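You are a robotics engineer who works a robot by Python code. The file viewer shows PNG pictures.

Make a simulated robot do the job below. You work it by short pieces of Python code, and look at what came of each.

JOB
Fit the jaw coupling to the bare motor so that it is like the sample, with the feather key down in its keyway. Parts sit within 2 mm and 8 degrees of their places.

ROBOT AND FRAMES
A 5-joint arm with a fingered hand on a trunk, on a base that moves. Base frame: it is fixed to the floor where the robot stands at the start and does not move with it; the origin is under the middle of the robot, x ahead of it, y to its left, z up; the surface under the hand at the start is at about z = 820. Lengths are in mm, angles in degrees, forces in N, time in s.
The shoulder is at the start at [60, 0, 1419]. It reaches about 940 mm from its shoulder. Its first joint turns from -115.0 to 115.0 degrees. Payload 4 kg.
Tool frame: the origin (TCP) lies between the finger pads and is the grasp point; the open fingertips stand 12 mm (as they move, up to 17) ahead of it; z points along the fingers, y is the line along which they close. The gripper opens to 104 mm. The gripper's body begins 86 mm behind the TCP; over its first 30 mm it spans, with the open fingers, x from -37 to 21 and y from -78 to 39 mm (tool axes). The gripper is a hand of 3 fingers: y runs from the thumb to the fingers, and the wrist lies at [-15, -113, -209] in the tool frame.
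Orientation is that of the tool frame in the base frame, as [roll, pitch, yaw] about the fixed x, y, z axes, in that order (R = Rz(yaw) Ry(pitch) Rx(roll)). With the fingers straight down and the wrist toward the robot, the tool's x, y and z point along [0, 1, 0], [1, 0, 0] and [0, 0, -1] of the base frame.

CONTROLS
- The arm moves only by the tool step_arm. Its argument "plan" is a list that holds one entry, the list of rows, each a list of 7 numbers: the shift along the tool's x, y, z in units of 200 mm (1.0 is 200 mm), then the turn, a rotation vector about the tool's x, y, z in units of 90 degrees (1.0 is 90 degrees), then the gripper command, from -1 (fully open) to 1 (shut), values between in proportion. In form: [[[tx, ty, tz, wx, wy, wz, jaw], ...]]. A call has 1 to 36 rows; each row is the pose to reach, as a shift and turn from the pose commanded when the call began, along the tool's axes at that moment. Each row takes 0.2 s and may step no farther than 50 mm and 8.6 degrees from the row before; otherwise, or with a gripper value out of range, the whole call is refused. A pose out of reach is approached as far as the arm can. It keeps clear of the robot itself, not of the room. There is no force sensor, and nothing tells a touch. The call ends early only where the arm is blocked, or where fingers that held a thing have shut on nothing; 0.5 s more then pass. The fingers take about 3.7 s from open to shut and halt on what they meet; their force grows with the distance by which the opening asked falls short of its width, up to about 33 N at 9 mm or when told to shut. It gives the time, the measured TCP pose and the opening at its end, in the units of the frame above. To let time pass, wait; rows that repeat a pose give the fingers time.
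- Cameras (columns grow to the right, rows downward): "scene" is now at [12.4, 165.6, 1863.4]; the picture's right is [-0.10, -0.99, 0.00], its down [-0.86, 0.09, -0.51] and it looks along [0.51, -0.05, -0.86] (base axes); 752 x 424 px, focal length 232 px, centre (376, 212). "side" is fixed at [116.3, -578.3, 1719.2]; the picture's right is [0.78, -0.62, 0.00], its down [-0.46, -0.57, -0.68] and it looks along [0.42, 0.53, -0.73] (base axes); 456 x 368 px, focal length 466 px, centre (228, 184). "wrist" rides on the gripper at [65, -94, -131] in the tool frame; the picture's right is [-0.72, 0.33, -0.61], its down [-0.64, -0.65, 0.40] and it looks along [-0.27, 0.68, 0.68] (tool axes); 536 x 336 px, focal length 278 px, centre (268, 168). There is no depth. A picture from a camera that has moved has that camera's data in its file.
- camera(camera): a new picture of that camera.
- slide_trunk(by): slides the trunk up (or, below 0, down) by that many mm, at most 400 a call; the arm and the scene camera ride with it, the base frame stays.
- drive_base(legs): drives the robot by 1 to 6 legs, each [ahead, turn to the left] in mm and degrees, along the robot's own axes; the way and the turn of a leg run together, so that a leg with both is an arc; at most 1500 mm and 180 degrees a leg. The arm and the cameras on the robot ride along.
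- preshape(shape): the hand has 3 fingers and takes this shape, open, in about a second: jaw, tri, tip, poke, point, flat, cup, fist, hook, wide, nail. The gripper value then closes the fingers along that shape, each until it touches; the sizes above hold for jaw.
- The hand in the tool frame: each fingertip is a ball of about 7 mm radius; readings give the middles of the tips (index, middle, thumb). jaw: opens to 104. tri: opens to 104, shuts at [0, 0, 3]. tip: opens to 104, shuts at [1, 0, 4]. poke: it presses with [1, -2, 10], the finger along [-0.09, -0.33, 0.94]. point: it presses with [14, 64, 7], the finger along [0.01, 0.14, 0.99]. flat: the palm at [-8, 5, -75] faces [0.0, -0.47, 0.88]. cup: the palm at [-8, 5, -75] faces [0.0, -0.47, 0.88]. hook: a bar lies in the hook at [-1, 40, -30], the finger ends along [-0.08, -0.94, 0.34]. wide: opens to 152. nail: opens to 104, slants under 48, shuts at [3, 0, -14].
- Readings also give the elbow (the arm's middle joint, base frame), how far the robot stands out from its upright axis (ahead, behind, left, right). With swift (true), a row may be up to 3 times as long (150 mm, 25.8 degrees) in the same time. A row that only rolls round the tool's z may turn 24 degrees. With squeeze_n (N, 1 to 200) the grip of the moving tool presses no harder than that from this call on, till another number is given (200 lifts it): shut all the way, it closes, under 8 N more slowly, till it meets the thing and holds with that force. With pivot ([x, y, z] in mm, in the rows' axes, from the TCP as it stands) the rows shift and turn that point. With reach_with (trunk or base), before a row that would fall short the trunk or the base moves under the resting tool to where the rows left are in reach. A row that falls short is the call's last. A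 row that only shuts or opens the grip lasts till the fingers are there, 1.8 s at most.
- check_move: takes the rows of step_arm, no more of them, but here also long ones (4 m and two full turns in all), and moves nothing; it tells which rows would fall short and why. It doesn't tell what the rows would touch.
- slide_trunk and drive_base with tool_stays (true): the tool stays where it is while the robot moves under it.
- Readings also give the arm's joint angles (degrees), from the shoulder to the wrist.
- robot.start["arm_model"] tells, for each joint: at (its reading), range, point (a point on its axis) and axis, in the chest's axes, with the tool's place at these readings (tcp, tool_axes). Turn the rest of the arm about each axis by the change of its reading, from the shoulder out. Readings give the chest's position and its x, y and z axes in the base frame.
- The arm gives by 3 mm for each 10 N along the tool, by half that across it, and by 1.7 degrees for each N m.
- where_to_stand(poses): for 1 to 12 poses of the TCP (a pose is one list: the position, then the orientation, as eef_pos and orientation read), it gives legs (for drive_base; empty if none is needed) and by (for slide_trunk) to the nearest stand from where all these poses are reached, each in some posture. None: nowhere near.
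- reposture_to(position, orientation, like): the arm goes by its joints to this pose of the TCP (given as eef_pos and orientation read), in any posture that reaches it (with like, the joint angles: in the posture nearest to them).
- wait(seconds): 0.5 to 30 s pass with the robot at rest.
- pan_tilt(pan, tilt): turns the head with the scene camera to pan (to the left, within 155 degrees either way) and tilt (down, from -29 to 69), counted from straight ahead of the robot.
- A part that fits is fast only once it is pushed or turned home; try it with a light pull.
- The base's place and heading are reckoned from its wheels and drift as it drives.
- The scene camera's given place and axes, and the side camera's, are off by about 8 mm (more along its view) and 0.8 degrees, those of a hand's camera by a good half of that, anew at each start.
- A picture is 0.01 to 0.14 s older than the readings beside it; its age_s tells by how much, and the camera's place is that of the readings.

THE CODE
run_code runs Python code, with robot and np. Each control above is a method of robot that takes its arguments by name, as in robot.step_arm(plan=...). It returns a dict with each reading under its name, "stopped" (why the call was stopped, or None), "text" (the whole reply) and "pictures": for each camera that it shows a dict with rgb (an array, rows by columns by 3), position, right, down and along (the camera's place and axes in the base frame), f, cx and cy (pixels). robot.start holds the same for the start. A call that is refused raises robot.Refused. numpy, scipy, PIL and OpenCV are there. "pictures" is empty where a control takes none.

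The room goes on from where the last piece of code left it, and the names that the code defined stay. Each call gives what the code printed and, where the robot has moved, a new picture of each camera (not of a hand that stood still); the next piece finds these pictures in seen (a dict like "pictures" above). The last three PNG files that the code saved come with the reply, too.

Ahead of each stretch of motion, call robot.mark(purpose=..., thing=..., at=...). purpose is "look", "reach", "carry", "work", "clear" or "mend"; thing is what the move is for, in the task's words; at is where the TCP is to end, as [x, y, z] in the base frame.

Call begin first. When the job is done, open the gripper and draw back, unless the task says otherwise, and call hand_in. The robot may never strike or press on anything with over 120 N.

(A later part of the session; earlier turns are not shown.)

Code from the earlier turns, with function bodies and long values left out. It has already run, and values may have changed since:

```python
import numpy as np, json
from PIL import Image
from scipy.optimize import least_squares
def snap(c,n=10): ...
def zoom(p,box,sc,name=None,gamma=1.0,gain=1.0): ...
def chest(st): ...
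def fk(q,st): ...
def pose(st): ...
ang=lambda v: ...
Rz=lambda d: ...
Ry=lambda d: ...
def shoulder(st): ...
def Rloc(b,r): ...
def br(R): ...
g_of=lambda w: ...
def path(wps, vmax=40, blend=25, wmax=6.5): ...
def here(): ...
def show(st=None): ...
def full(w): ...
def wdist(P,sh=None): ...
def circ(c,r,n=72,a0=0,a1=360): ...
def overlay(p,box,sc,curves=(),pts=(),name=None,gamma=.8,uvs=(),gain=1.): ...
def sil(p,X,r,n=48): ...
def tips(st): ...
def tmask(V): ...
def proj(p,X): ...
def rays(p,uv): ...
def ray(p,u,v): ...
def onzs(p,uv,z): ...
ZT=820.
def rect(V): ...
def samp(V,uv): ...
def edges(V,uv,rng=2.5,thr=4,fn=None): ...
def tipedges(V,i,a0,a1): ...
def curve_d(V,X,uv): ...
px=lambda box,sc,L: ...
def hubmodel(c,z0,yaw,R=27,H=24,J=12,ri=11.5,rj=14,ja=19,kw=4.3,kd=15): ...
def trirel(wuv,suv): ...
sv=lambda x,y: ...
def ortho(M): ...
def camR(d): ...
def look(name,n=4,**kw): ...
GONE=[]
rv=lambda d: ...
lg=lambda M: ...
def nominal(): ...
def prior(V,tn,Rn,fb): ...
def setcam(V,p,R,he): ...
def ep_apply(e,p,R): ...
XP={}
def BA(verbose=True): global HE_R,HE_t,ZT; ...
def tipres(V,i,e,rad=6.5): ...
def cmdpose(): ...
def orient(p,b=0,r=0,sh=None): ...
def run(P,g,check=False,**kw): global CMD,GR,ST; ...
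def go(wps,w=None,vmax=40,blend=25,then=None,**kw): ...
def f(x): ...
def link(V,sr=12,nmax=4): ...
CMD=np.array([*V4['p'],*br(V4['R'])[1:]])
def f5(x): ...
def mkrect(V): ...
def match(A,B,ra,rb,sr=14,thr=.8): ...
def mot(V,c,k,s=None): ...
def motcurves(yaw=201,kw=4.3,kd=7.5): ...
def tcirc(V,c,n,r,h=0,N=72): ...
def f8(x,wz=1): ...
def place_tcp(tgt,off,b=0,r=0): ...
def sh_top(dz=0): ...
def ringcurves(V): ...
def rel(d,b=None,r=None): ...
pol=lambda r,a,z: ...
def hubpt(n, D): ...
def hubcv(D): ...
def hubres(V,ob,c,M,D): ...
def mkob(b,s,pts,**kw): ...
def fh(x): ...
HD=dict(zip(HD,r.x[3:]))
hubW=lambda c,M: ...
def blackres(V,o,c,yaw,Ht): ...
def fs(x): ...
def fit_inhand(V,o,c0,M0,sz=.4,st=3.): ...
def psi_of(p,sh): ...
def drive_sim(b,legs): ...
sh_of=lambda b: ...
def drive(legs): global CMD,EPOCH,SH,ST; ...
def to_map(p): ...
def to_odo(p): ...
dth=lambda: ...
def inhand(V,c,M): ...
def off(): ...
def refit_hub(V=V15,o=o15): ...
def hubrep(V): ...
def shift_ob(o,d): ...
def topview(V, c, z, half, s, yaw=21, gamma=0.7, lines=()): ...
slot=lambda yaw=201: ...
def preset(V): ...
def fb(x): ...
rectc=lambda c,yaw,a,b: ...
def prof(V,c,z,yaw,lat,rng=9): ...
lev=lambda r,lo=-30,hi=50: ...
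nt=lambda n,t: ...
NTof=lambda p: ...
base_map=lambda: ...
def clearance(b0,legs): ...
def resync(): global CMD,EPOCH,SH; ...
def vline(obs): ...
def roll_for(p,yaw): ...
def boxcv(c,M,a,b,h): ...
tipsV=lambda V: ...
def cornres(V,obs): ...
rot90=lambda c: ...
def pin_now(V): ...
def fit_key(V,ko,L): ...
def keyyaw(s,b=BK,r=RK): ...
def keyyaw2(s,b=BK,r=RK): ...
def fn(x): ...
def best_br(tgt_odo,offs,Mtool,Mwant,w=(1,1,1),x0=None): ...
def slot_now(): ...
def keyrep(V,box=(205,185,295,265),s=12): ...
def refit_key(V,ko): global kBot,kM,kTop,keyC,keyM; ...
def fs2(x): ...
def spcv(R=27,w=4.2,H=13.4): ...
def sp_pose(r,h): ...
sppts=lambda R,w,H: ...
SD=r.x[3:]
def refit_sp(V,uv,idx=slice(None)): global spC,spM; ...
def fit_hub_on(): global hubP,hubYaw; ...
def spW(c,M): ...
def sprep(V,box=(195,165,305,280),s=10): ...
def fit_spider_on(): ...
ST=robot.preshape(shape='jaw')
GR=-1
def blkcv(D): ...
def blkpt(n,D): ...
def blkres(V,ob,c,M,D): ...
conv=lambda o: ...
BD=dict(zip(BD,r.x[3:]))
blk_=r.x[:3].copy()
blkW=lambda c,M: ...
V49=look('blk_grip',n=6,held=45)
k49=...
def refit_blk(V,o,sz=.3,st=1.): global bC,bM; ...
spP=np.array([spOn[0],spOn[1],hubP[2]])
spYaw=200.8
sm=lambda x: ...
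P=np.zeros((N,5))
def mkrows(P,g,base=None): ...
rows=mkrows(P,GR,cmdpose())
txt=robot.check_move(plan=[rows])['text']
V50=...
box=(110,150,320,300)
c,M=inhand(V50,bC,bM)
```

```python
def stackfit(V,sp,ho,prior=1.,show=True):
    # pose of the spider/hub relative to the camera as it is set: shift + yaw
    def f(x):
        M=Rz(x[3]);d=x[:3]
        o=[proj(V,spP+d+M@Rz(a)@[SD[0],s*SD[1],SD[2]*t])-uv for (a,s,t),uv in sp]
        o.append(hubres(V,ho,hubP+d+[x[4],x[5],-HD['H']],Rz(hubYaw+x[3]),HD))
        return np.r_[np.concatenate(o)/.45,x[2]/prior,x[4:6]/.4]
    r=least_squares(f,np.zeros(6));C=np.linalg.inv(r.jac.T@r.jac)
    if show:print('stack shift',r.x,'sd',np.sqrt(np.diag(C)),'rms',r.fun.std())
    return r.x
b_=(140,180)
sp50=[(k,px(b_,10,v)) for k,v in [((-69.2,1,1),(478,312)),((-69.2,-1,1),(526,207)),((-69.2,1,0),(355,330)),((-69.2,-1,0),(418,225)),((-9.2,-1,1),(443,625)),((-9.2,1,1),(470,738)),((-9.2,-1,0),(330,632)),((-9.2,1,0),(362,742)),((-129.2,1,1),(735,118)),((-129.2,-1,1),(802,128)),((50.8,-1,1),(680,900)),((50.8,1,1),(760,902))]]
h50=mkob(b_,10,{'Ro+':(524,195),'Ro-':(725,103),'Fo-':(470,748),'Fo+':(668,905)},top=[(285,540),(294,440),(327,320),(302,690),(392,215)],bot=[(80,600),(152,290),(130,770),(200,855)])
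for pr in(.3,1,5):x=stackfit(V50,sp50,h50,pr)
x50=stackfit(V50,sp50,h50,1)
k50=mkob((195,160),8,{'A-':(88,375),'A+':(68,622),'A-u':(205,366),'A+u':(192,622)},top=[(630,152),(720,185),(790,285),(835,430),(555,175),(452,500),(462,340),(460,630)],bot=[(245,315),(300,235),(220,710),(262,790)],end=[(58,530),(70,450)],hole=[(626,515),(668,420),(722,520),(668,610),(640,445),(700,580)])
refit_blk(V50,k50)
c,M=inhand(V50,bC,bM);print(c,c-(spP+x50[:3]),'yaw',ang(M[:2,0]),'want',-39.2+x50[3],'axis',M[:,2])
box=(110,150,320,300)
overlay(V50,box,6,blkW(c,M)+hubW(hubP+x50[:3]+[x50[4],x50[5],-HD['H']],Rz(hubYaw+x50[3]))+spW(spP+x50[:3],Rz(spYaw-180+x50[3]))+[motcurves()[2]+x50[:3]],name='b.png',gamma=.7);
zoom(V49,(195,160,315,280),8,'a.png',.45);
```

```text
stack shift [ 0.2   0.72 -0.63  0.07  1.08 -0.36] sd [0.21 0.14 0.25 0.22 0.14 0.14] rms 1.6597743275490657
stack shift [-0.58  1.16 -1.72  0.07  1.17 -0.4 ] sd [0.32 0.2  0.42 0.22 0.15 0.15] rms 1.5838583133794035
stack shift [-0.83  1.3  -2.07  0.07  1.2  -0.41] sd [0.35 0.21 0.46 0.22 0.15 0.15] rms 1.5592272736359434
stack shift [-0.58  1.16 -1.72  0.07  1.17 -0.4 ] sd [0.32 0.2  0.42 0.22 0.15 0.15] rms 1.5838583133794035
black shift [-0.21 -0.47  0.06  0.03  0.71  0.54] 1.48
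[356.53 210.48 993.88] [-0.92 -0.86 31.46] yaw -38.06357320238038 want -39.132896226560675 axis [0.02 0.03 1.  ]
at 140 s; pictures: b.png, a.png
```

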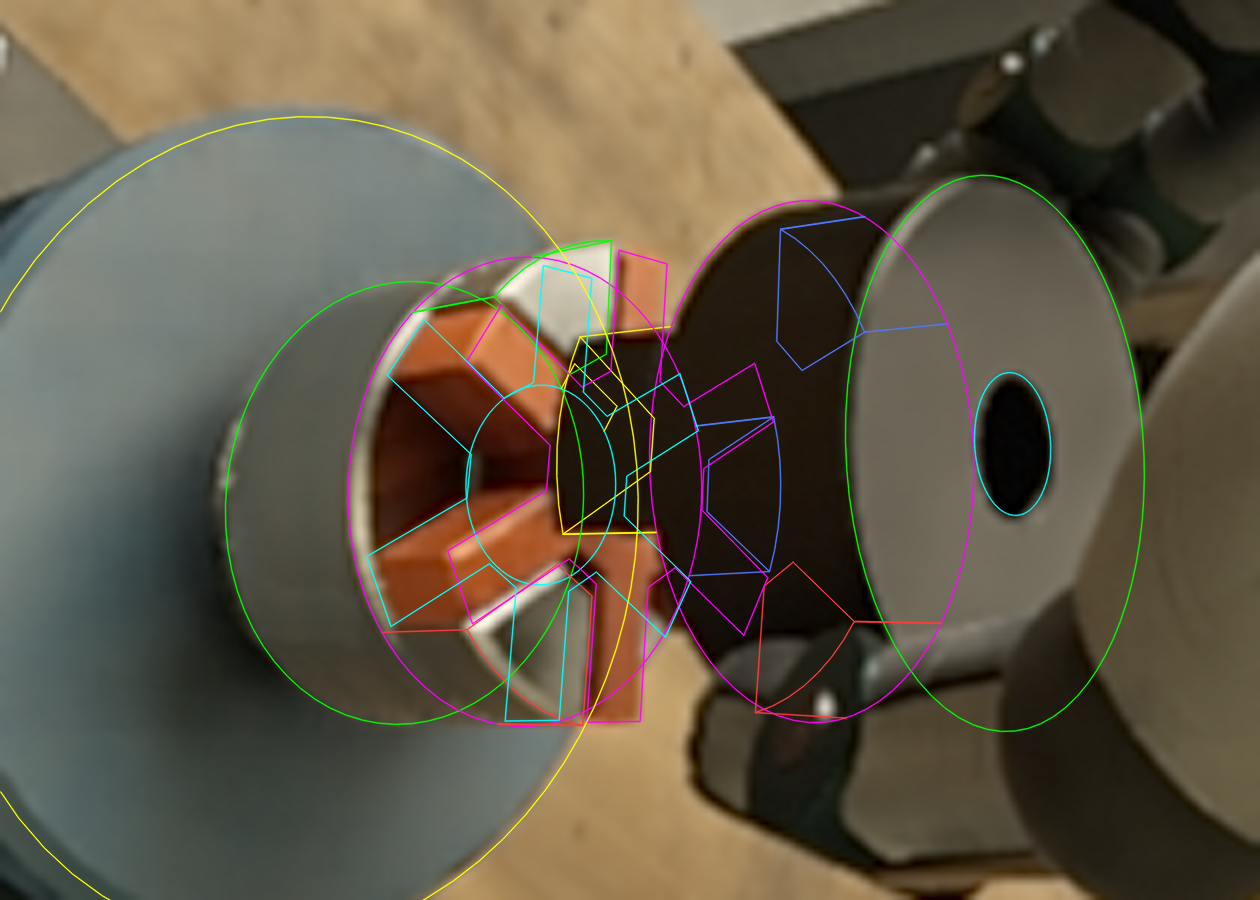

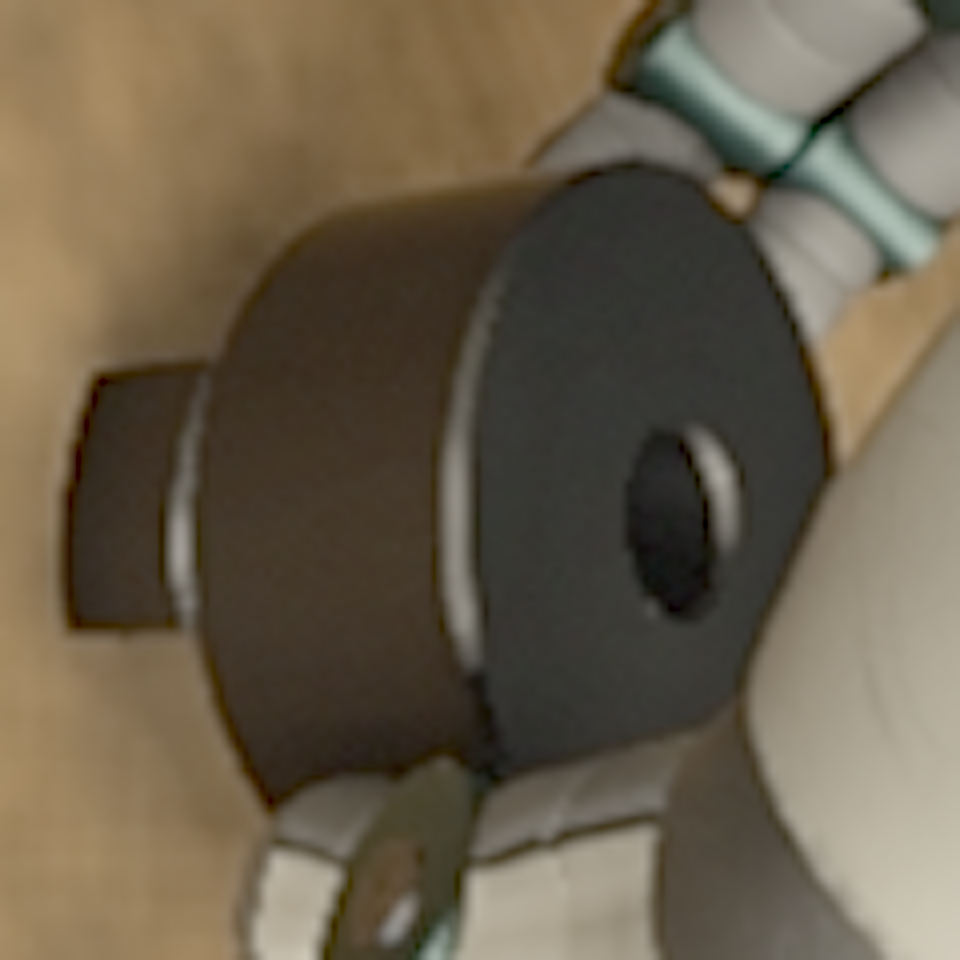

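```python
tg=to_odo(spP+x50[:3]+[0,0,16])
print('cmd-model M',Rz(dth())@orient(CMD[:3],*CMD[3:])@bM)
print('meas M',M)
print('diff',lg(M@(Rz(dth())@orient(CMD[:3],*CMD[3:])@bM).T))
bMe=(Rz(dth())@orient(CMD[:3],*CMD[3:])).T@M
for w in[(1,1,1),(1,1,2),(1,1,4)]:best_br(tg,bC,bMe,Rz(-39.13),w)
print(ST.get('joints'),{k:v for k,v in ST.items() if k not in('pictures','text')})
```

```text
cmd-model M [[ 0.78  0.62  0.01]
 [-0.62  0.78  0.03]
 [ 0.01 -0.03  1.  ]]
meas M [[ 0.79  0.62  0.02]
 [-0.62  0.79  0.03]
 [ 0.   -0.04  1.  ]]
diff [0.04 0.48 0.27]
b,r [-77.41 151.28] ang err [-1.3  -0.93  1.59]
b,r [-77.33 152.75] ang err [-2.05 -1.52  0.63]
b,r [-77.28 153.44] ang err [-2.39 -1.81  0.19]
None {'stopped': None, 'time_s': 140.3, 'eef_pos': [362.8, 198.8, 1021.1], 'orientation': [178.6, 18.6, -72.7], 'gripper_width': 44.3, 'shape': 'jaw', 'fingertips': [[6.2, 30.9, 4.1], [-11.3, 29.9, 4.2], [-0.6, -33.3, 2.8]], 'joint angles': [-65.5, 71.4, 0.0, 60.7, 0.0, 89.8, 151.6], 'elbow': [201.5, 208.2, 1434.2], "joints allow a turn about the tool's z of": [0.0, 0.0], 'trunk travel left (down, up)': [-872.0, 118.0], 'robot x, y, heading': [-147.9, 289.9, -70.0], 'stands out': [395.0, 286.0, 631.0, 326.0], 'chest position': [-150.4, 290.8, 1359.8], 'chest axes': [[0.3403, -0.9403, -0.0002], [0.9403, 0.3403, -0.0005], [0.0006, 0.0, 1.0]], 'head pan, tilt': [-6.0, 59.3]}
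at 140 s; pictures: none, as the robot has not moved
```

```python
def blk_move(c,want,b=None,r=None):
    # c: measured place of the jaw ends' centre (map), want: where it is to be (map)
    b=CMD[3] if b is None else b;r=CMD[4] if r is None else r
    cur=CMD[:3]+orient(CMD[:3],*CMD[3:])@bC
    return (*place_tcp(cur+Rz(-dth())@(np.array(want)-c),bC,b,r),b,r)
want=spP+x50[:3]+[.15,-.2,16.3]-M[:,2]*[5,5,0]
wp=blk_move(c,want,-77.5,152.3);print(wp,np.array(wp)-CMD)
robot.mark(purpose='carry',thing='black coupling hub',at=[float(wp[0]),float(wp[1]),float(wp[2]-15)])
go([wp],vmax=6)
V51=look('blk_low',4,held='blk');preset(V51)
print(ST['eef_pos'],ST['eef_pos']-CMD[:3])
zoom(V51,(150,180,250,280),10,'a.png',.7)
zoom(V51,(195,160,315,280),8,'b.png',.45);
```

```text
(np.float64(362.52237638620664), np.float64(197.40957145705096), np.float64(1008.0500272390756), -77.5, 152.3) [  0.5    0.75 -15.13   1.02   0.7 ]
t 141.6 stop None tcp [ 362.4  199.6 1006.5] psi,b,r [175.42   3.82 -27.72] w 44.3 tips [[6.2, 30.9, 4.1], [-11.2, 30.8, 3.3], [-0.6, -33.3, 2.8]] q [-65.6, 72.4, 0.0, 61.1, 0.0, 87.3, 152.3] chest [-150.5, 290.9, 1359.8] base [-147.9, 289.9, -70.0]
err [-0.12  2.19 -1.55]
[362.4, 199.6, 1006.5] [-0.12  2.19 -1.55]
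at 142 s; pictures: scene, wrist, side, a.png, b.png
```

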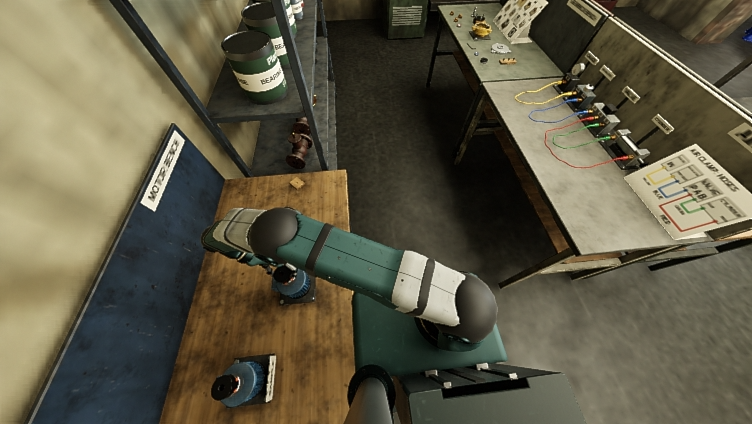

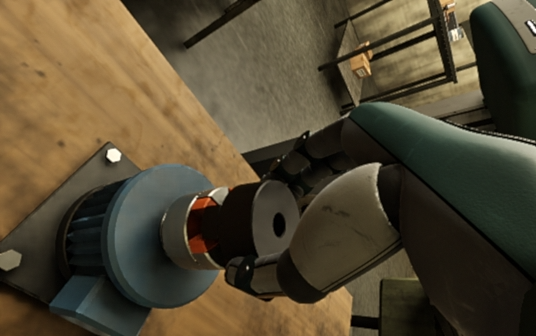

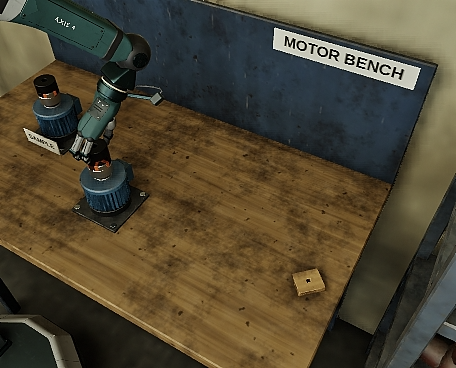

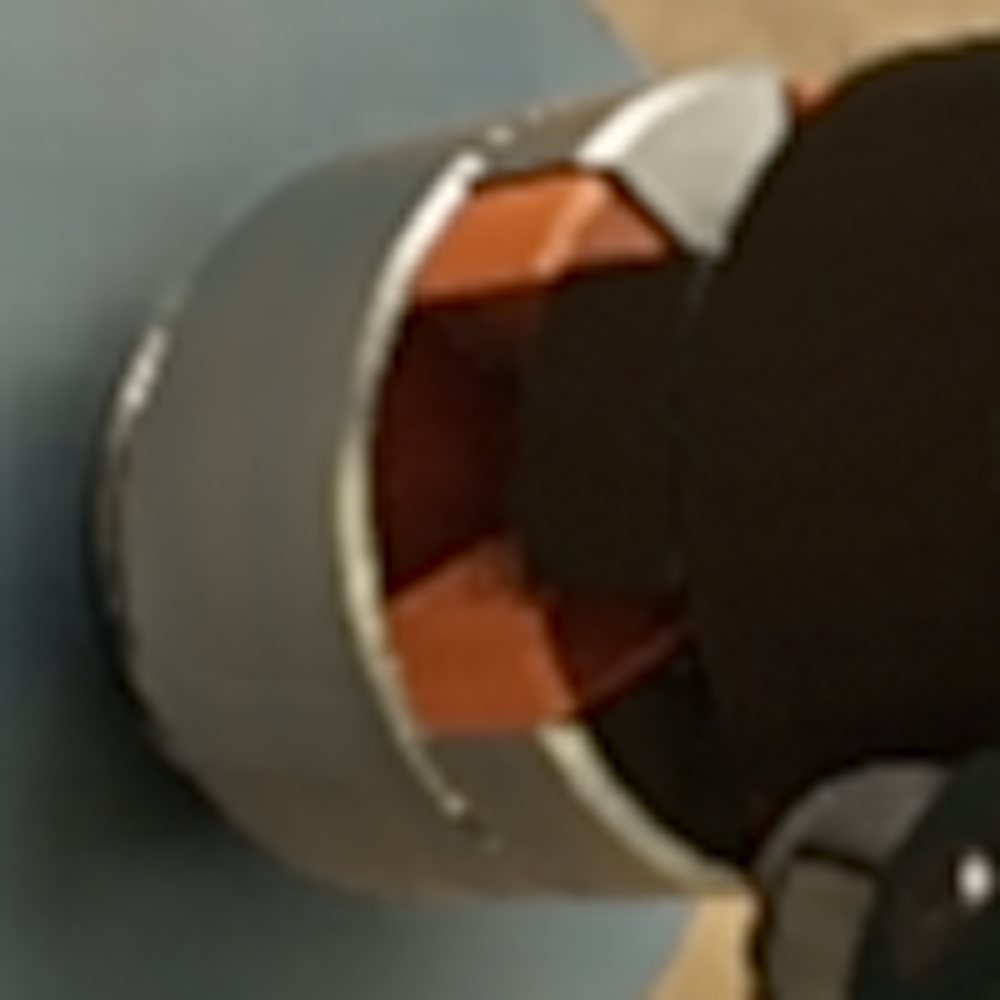

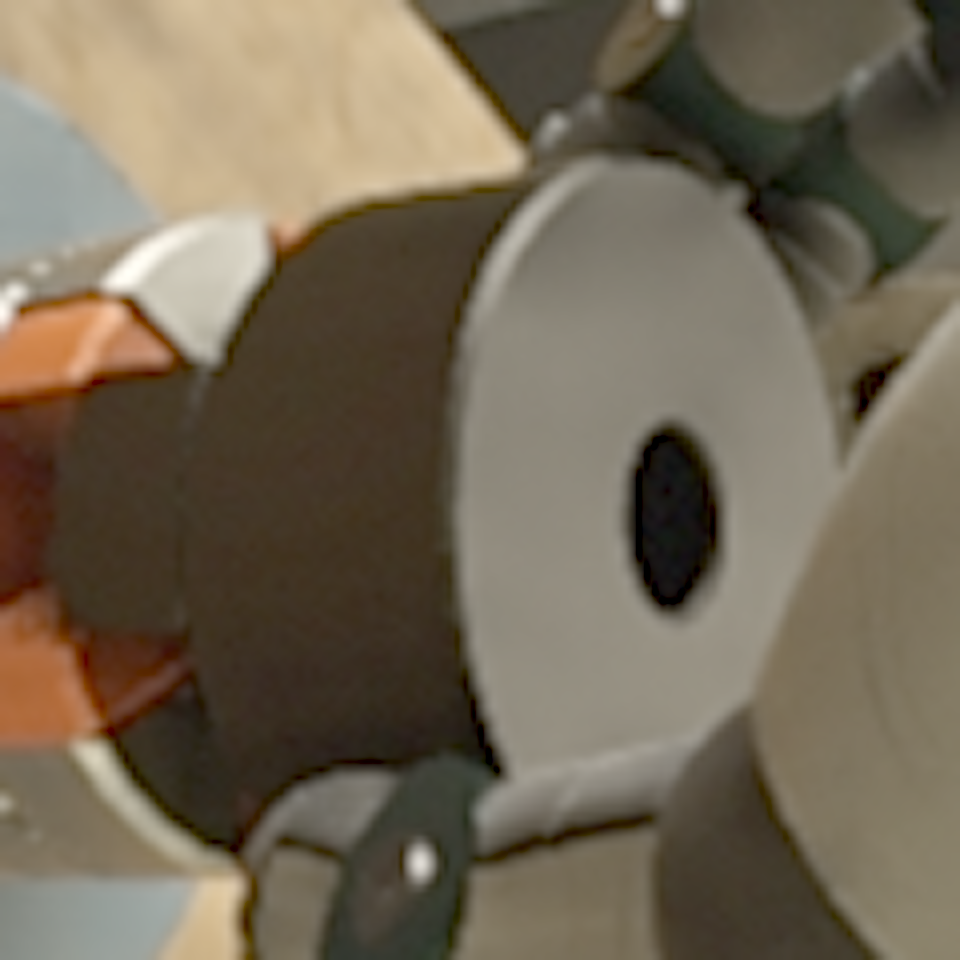

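```python
b_=(150,180)
sp51=[(k,px(b_,10,v)) for k,v in [((-69.2,1,1),(540,287)),((-69.2,-1,1),(588,168)),((-69.2,1,0),(410,305)),((-69.2,-1,0),(472,188)),((-9.2,-1,1),(518,610)),((-9.2,1,1),(545,726)),((-9.2,-1,0),(386,615)),((-9.2,1,0),(420,732))]]
h51=mkob(b_,10,{'Ro+':(578,158),'Ro-':(785,65),'Fo-':(538,732)},top=[(337,520),(350,410),(385,285),(360,670),(445,180),(445,810)],bot=[(122,560),(195,275),(170,750),(250,840)])
for pr in(.3,5):x=stackfit(V51,sp51,h51,pr)
x51=stackfit(V51,sp51,h51,1)
c,M=inhand(V51,bC,bM);print(c,c-(spP+x51[:3]),c-(hubP+x51[:3]+[*x51[4:6],0]),'yaw',ang(M[:2,0]),'want',-39.2+x51[3],'axis',M[:,2])
print('with x50',c-(spP+x50[:3]))
box=(150,160,320,290)
overlay(V51,box,8,blkW(c,M)+hubW(hubP+x51[:3]+[x51[4],x51[5],-HD['H']],Rz(hubYaw+x51[3]))+spW(spP+x51[:3],Rz(spYaw-180+x51[3])),name='b.png',gamma=.6);
S=snap('side',6);zoom(S,(75,130,135,200),14,'a.png',.7);
```

```text
stack shift [ 0.17  1.72 -0.27 -0.51  1.16 -0.66] sd [0.24 0.18 0.27 0.34 0.16 0.16] rms 1.6356262349301607
stack shift [-0.54  2.13 -1.26 -0.57  1.22 -0.71] sd [0.44 0.28 0.58 0.34 0.16 0.17] rms 1.6040558864770398
stack shift [-0.32  2.   -0.96 -0.55  1.2  -0.7 ] sd [0.39 0.26 0.5  0.34 0.16 0.17] rms 1.614289618792795
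[357.26 211.18 979.04] [-0.44 -1.01 15.86] [-1.18  0.19 15.86] yaw -38.53530970784147 want -39.748089591922685 axis [0.   0.04 1.  ]
with x50 [-0.18 -0.16 16.62]
at 142 s; pictures: b.png, a.png
```

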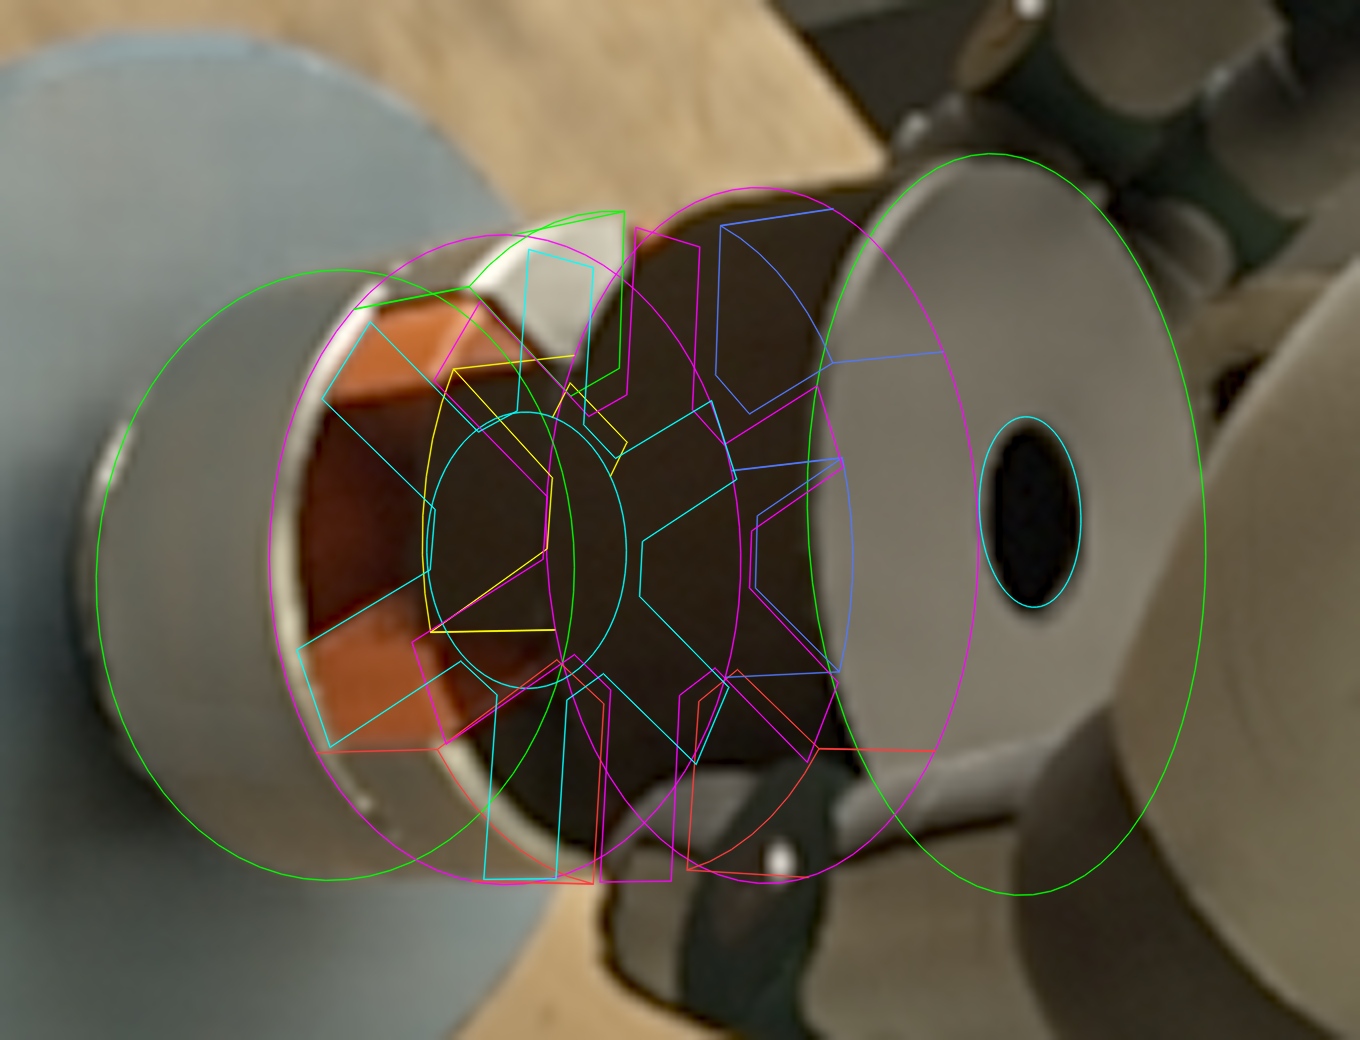

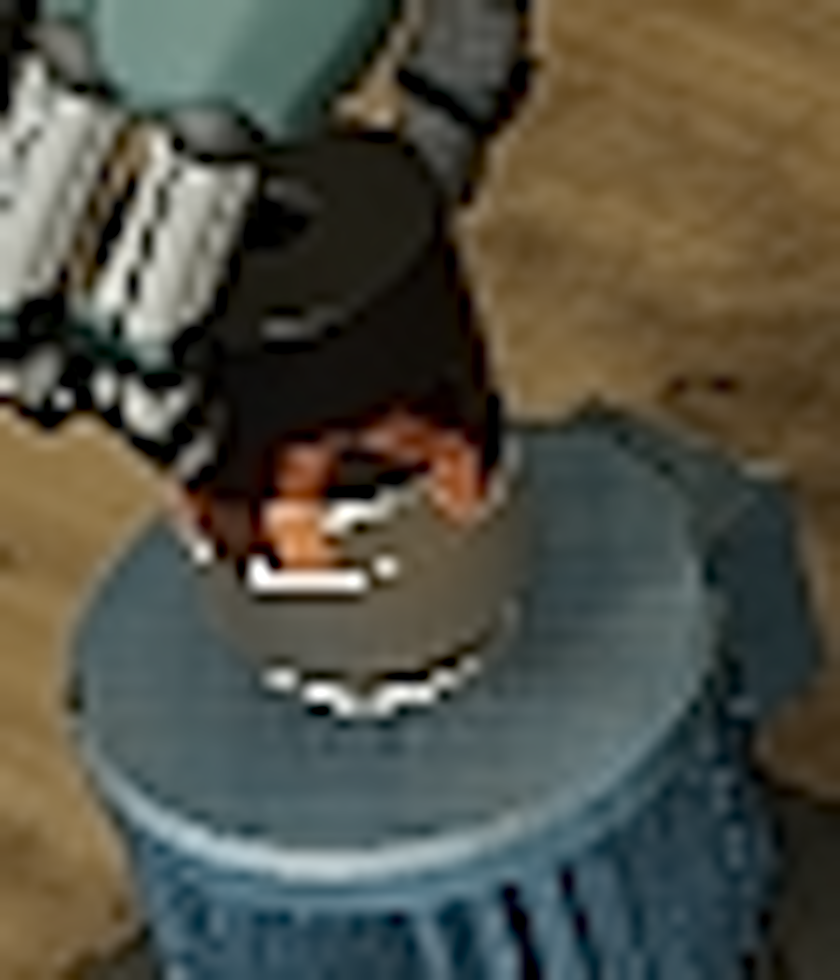

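```python
robot.mark(purpose='carry',thing='black coupling hub',at=[float(CMD[0]+.4),float(CMD[1]+.5),float(CMD[2]-15)])
go([rel([.4,.5,-1]),rel([.4,.5,-9])],vmax=1.5,blend=1)
V52=look('blk_in',4,held='blk');preset(V52)
print(ST['eef_pos'],ST['eef_pos']-CMD[:3])
zoom(V52,(150,160,320,290),8,'a.png',.55)
c,M=inhand(V52,bC,bM);print(c-(spP+x51[:3]))
overlay(V52,box,8,blkW(c,M)+hubW(hubP+x51[:3]+[x51[4],x51[5],-HD['H']],Rz(hubYaw+x51[3]))+spW(spP+x51[:3],Rz(spYaw-180+x51[3])),name='b.png',gamma=.6);
```

```text
t 143.7 stop None tcp [364.1 200.9 996.8] psi,b,r [175.73   4.08 -27.56] w 44.6 tips [[6.2, 30.9, 4.1], [-11.2, 30.8, 3.3], [-0.6, -33.3, 2.8]] q [-65.8, 73.9, 0.0, 59.7, 0.0, 87.5, 152.6] chest [-149.9, 291.4, 1359.2] base [-147.9, 289.8, -70.0]
err [ 1.18  2.99 -2.25]
[364.1, 200.9, 996.8] [ 1.18  2.99 -2.25]
[1.1  0.27 6.17]
at 144 s; pictures: scene, wrist, side, a.png, b.png
```

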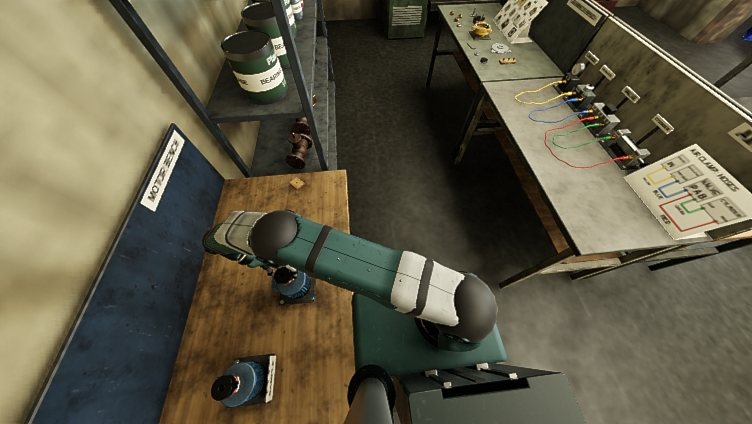

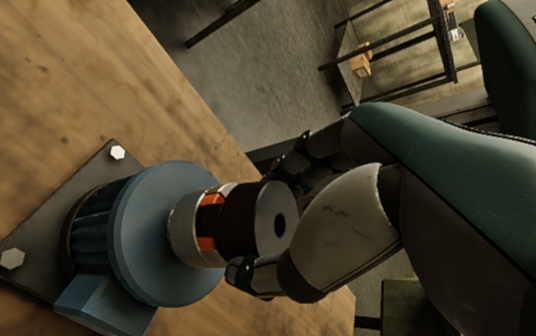

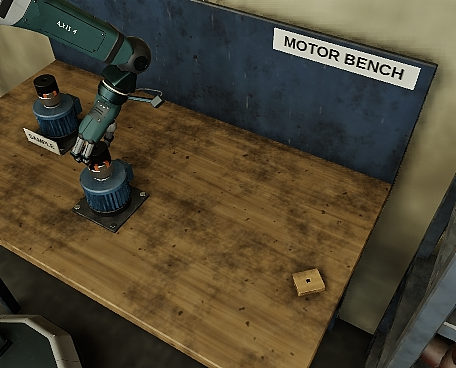

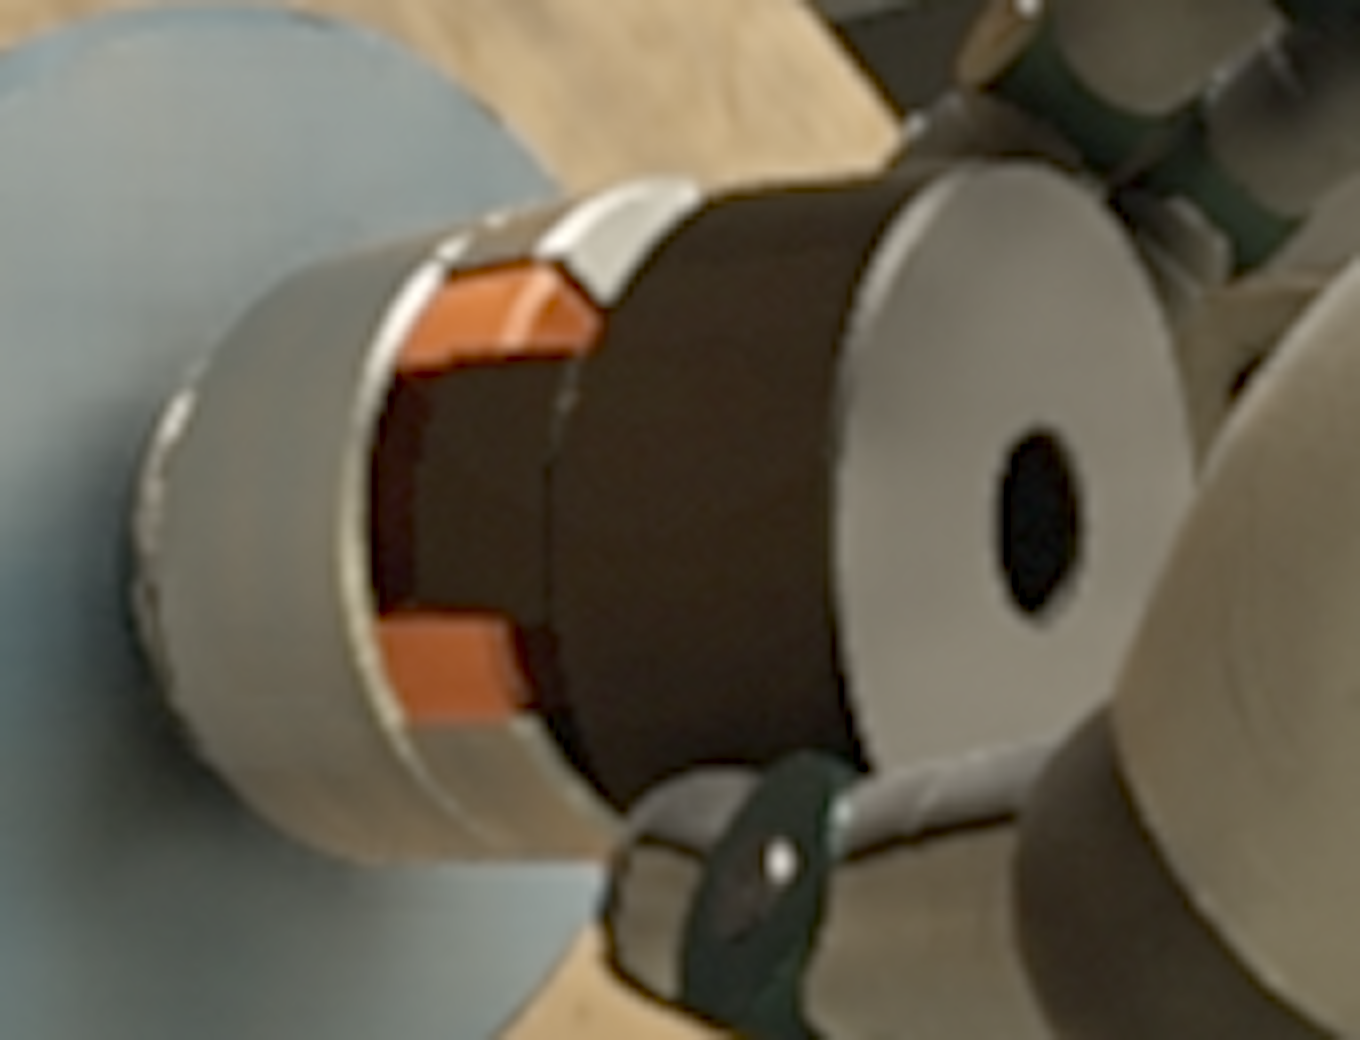

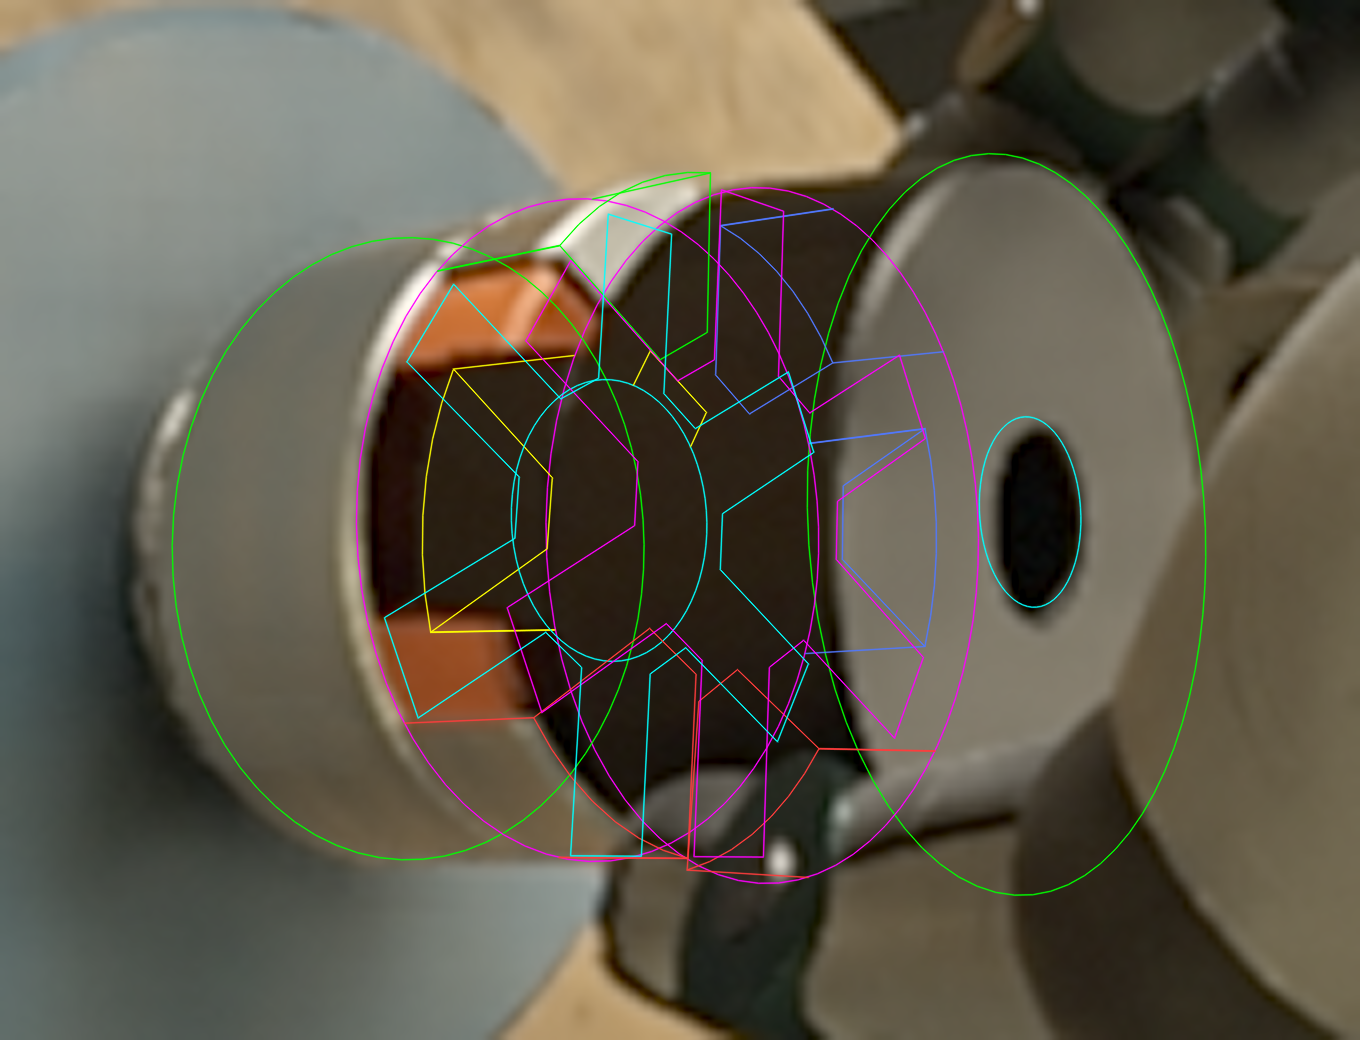

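```python
b_=(150,160)
sp52=[(k,px(b_,8,v)) for k,v in [((-69.2,1,1),(502,352)),((-69.2,-1,1),(545,262)),((-69.2,1,0),(393,372)),((-69.2,-1,0),(445,280)),((-9.2,-1,1),(492,615)),((-9.2,1,1),(520,714)),((-9.2,-1,0),(375,617)),((-9.2,1,0),(405,720))]]
h52=mkob(b_,8,{'Ro+':(535,255),'Ro-':(700,180),'Fo-':(515,720)},top=[(338,520),(348,430),(378,335),(355,660),(425,265),(430,790)],bot=[(155,560),(215,335),(200,735),(270,815)])
x52=stackfit(V52,sp52,h52,1)
k52=mkob(b_,8,{},top=[(1000,158),(1100,210),(1160,320),(1192,460),(920,185),(832,500),(840,350),(836,640)],bot=[(612,305),(670,225),(575,735),(615,800),(549,550)],end=[(413,530),(422,420)],hole=[(995,520),(1040,424),(1086,520),(1040,620),(1008,450),(1068,590)])
bC0,bM0=bC.copy(),bM.copy()
refit_blk(V52,k52,1.,5.)
c,M=inhand(V52,bC,bM);print(c,c-(spP+x52[:3]),c-(hubP+x52[:3]+[*x52[4:6],0]),'yaw',ang(M[:2,0]),'want',-39.2+x52[3],'axis',M[:,2])
overlay(V52,box,8,blkW(c,M)+hubW(hubP+x52[:3]+[x52[4],x52[5],-HD['H']],Rz(hubYaw+x52[3]))+spW(spP+x52[:3],Rz(spYaw-180+x52[3])),name='b.png',gamma=.6);
S=snap('side',6);zoom(S,(75,130,135,200),14,'a.png',.7);
```

```text
stack shift [ 0.34  1.59 -2.09 -0.09  1.28 -0.64] sd [0.39 0.25 0.47 0.34 0.16 0.16] rms 1.394156143805277
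black shift [ 2.42  0.66  2.01  0.31 -1.97  6.5 ] 1.27
[362.53 211.21 971.38] [ 4.16 -0.56  9.34] [3.35 0.59 9.34] yaw -32.27292857151451 want -39.285458767291146 axis [-0.03  0.06  1.  ]
at 144 s; pictures: b.png, a.png
```

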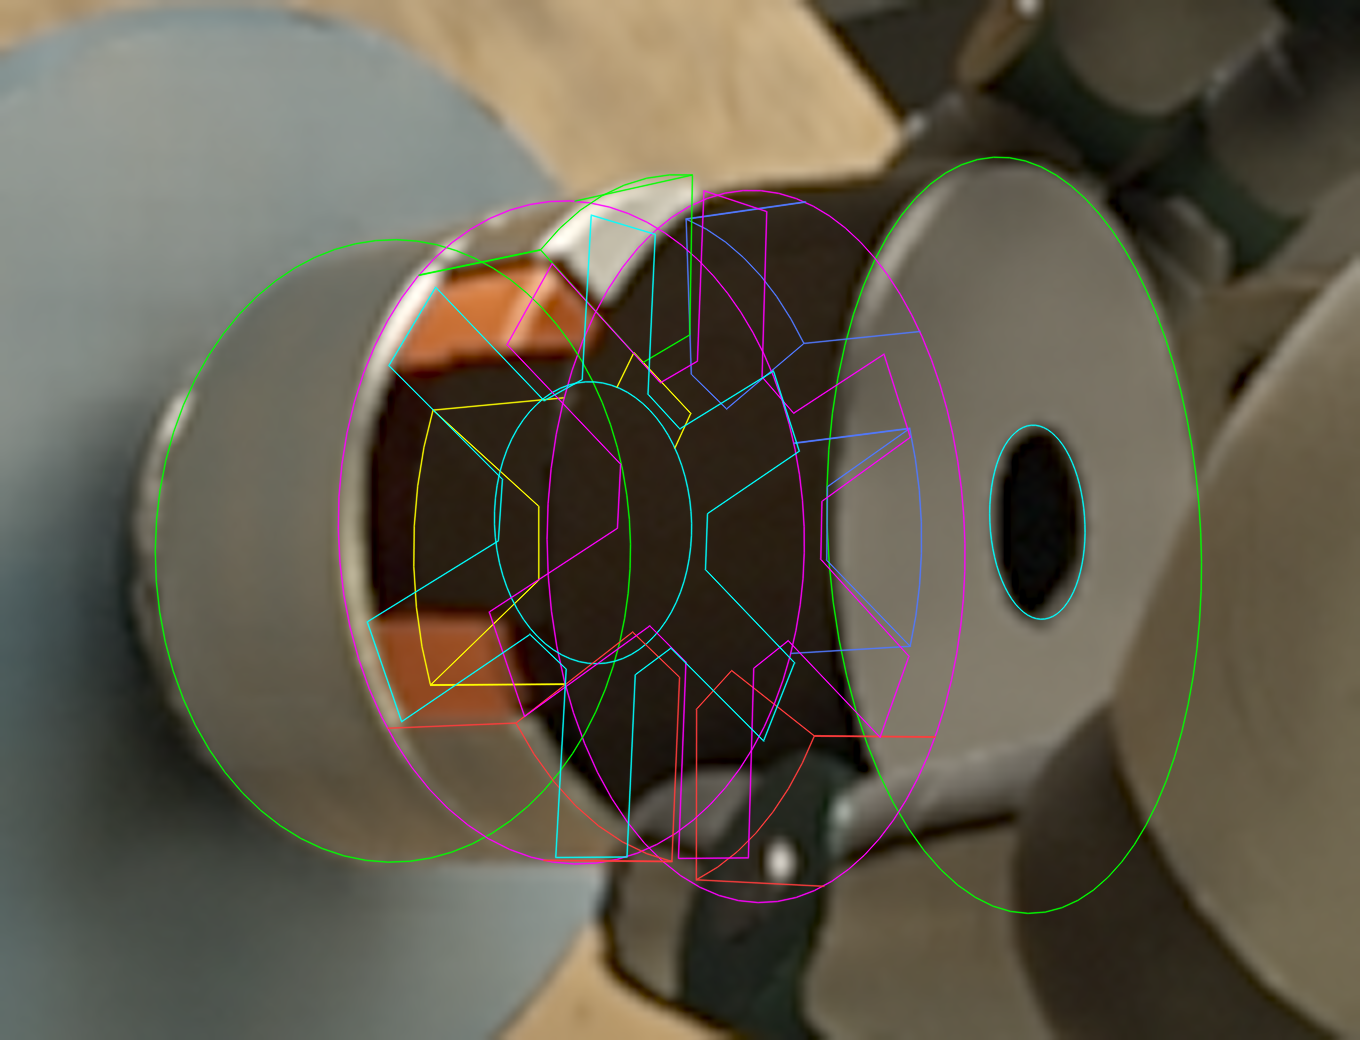

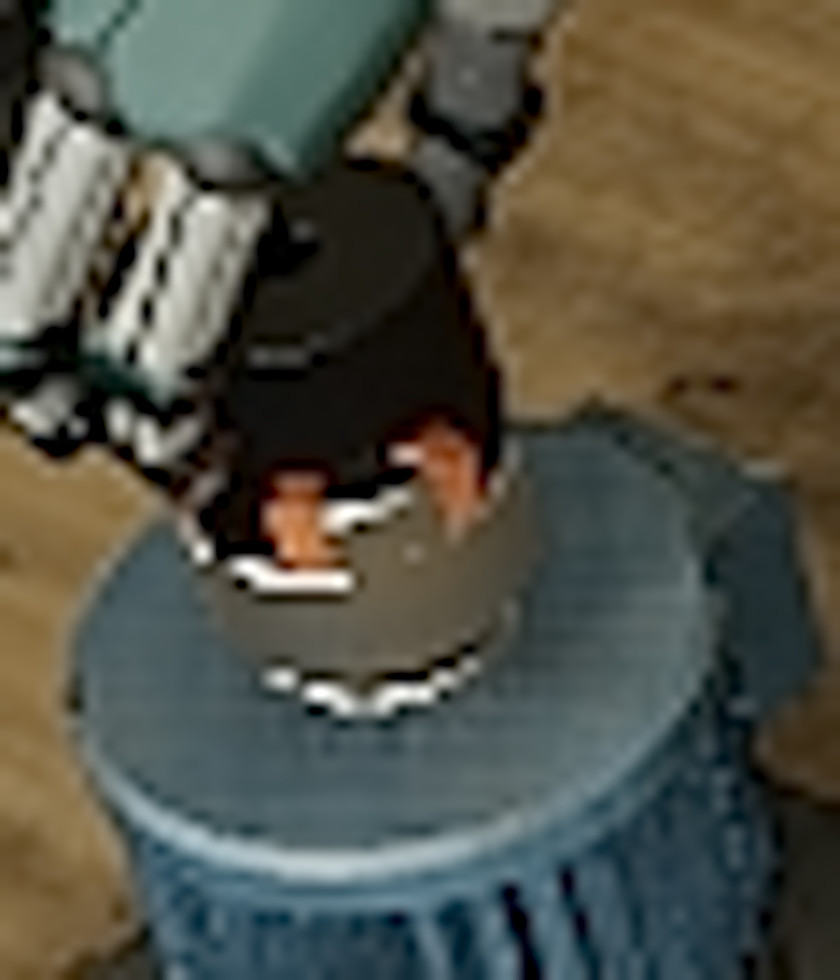

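```python
bC,bM=bC0.copy(),bM0.copy()
robot.mark(purpose='work',thing='black coupling hub (press home)',at=[float(CMD[0]+.6),float(CMD[1]-1.4),float(CMD[2]-7)])
go([rel([.6,-1.4,-2.5]),rel([.6,-1.4,-7])],vmax=1.5,blend=1)
V53=look('blk_in2',4,held='blk');preset(V53)
print(ST['eef_pos'],ST['eef_pos']-CMD[:3])
zoom(V53,(150,160,320,290),8,'a.png',.55)
c,M=inhand(V53,bC,bM);print(c-(spP+x52[:3]))
S=snap('side',6);zoom(S,(75,130,135,200),14,'b.png',.7);
```

```text
t 145.3 stop None tcp [363.7 196.6 991.7] psi,b,r [175.14   3.76 -27.91] w 45.3 tips [[6.1, 29.3, 4.1], [-10.4, 30.1, 2.5], [-1.2, -33.4, 2.6]] q [-65.4, 74.5, 0.0, 59.2, 0.0, 87.1, 152.2] chest [-150.2, 291.7, 1359.4] base [-148.0, 289.9, -70.0]
err [ 0.18  0.09 -0.35]
[363.7, 196.6, 991.7] [ 0.18  0.09 -0.35]
[ 0.28 -3.51  2.19]
at 145 s; pictures: scene, wrist, side, a.png, b.png
```

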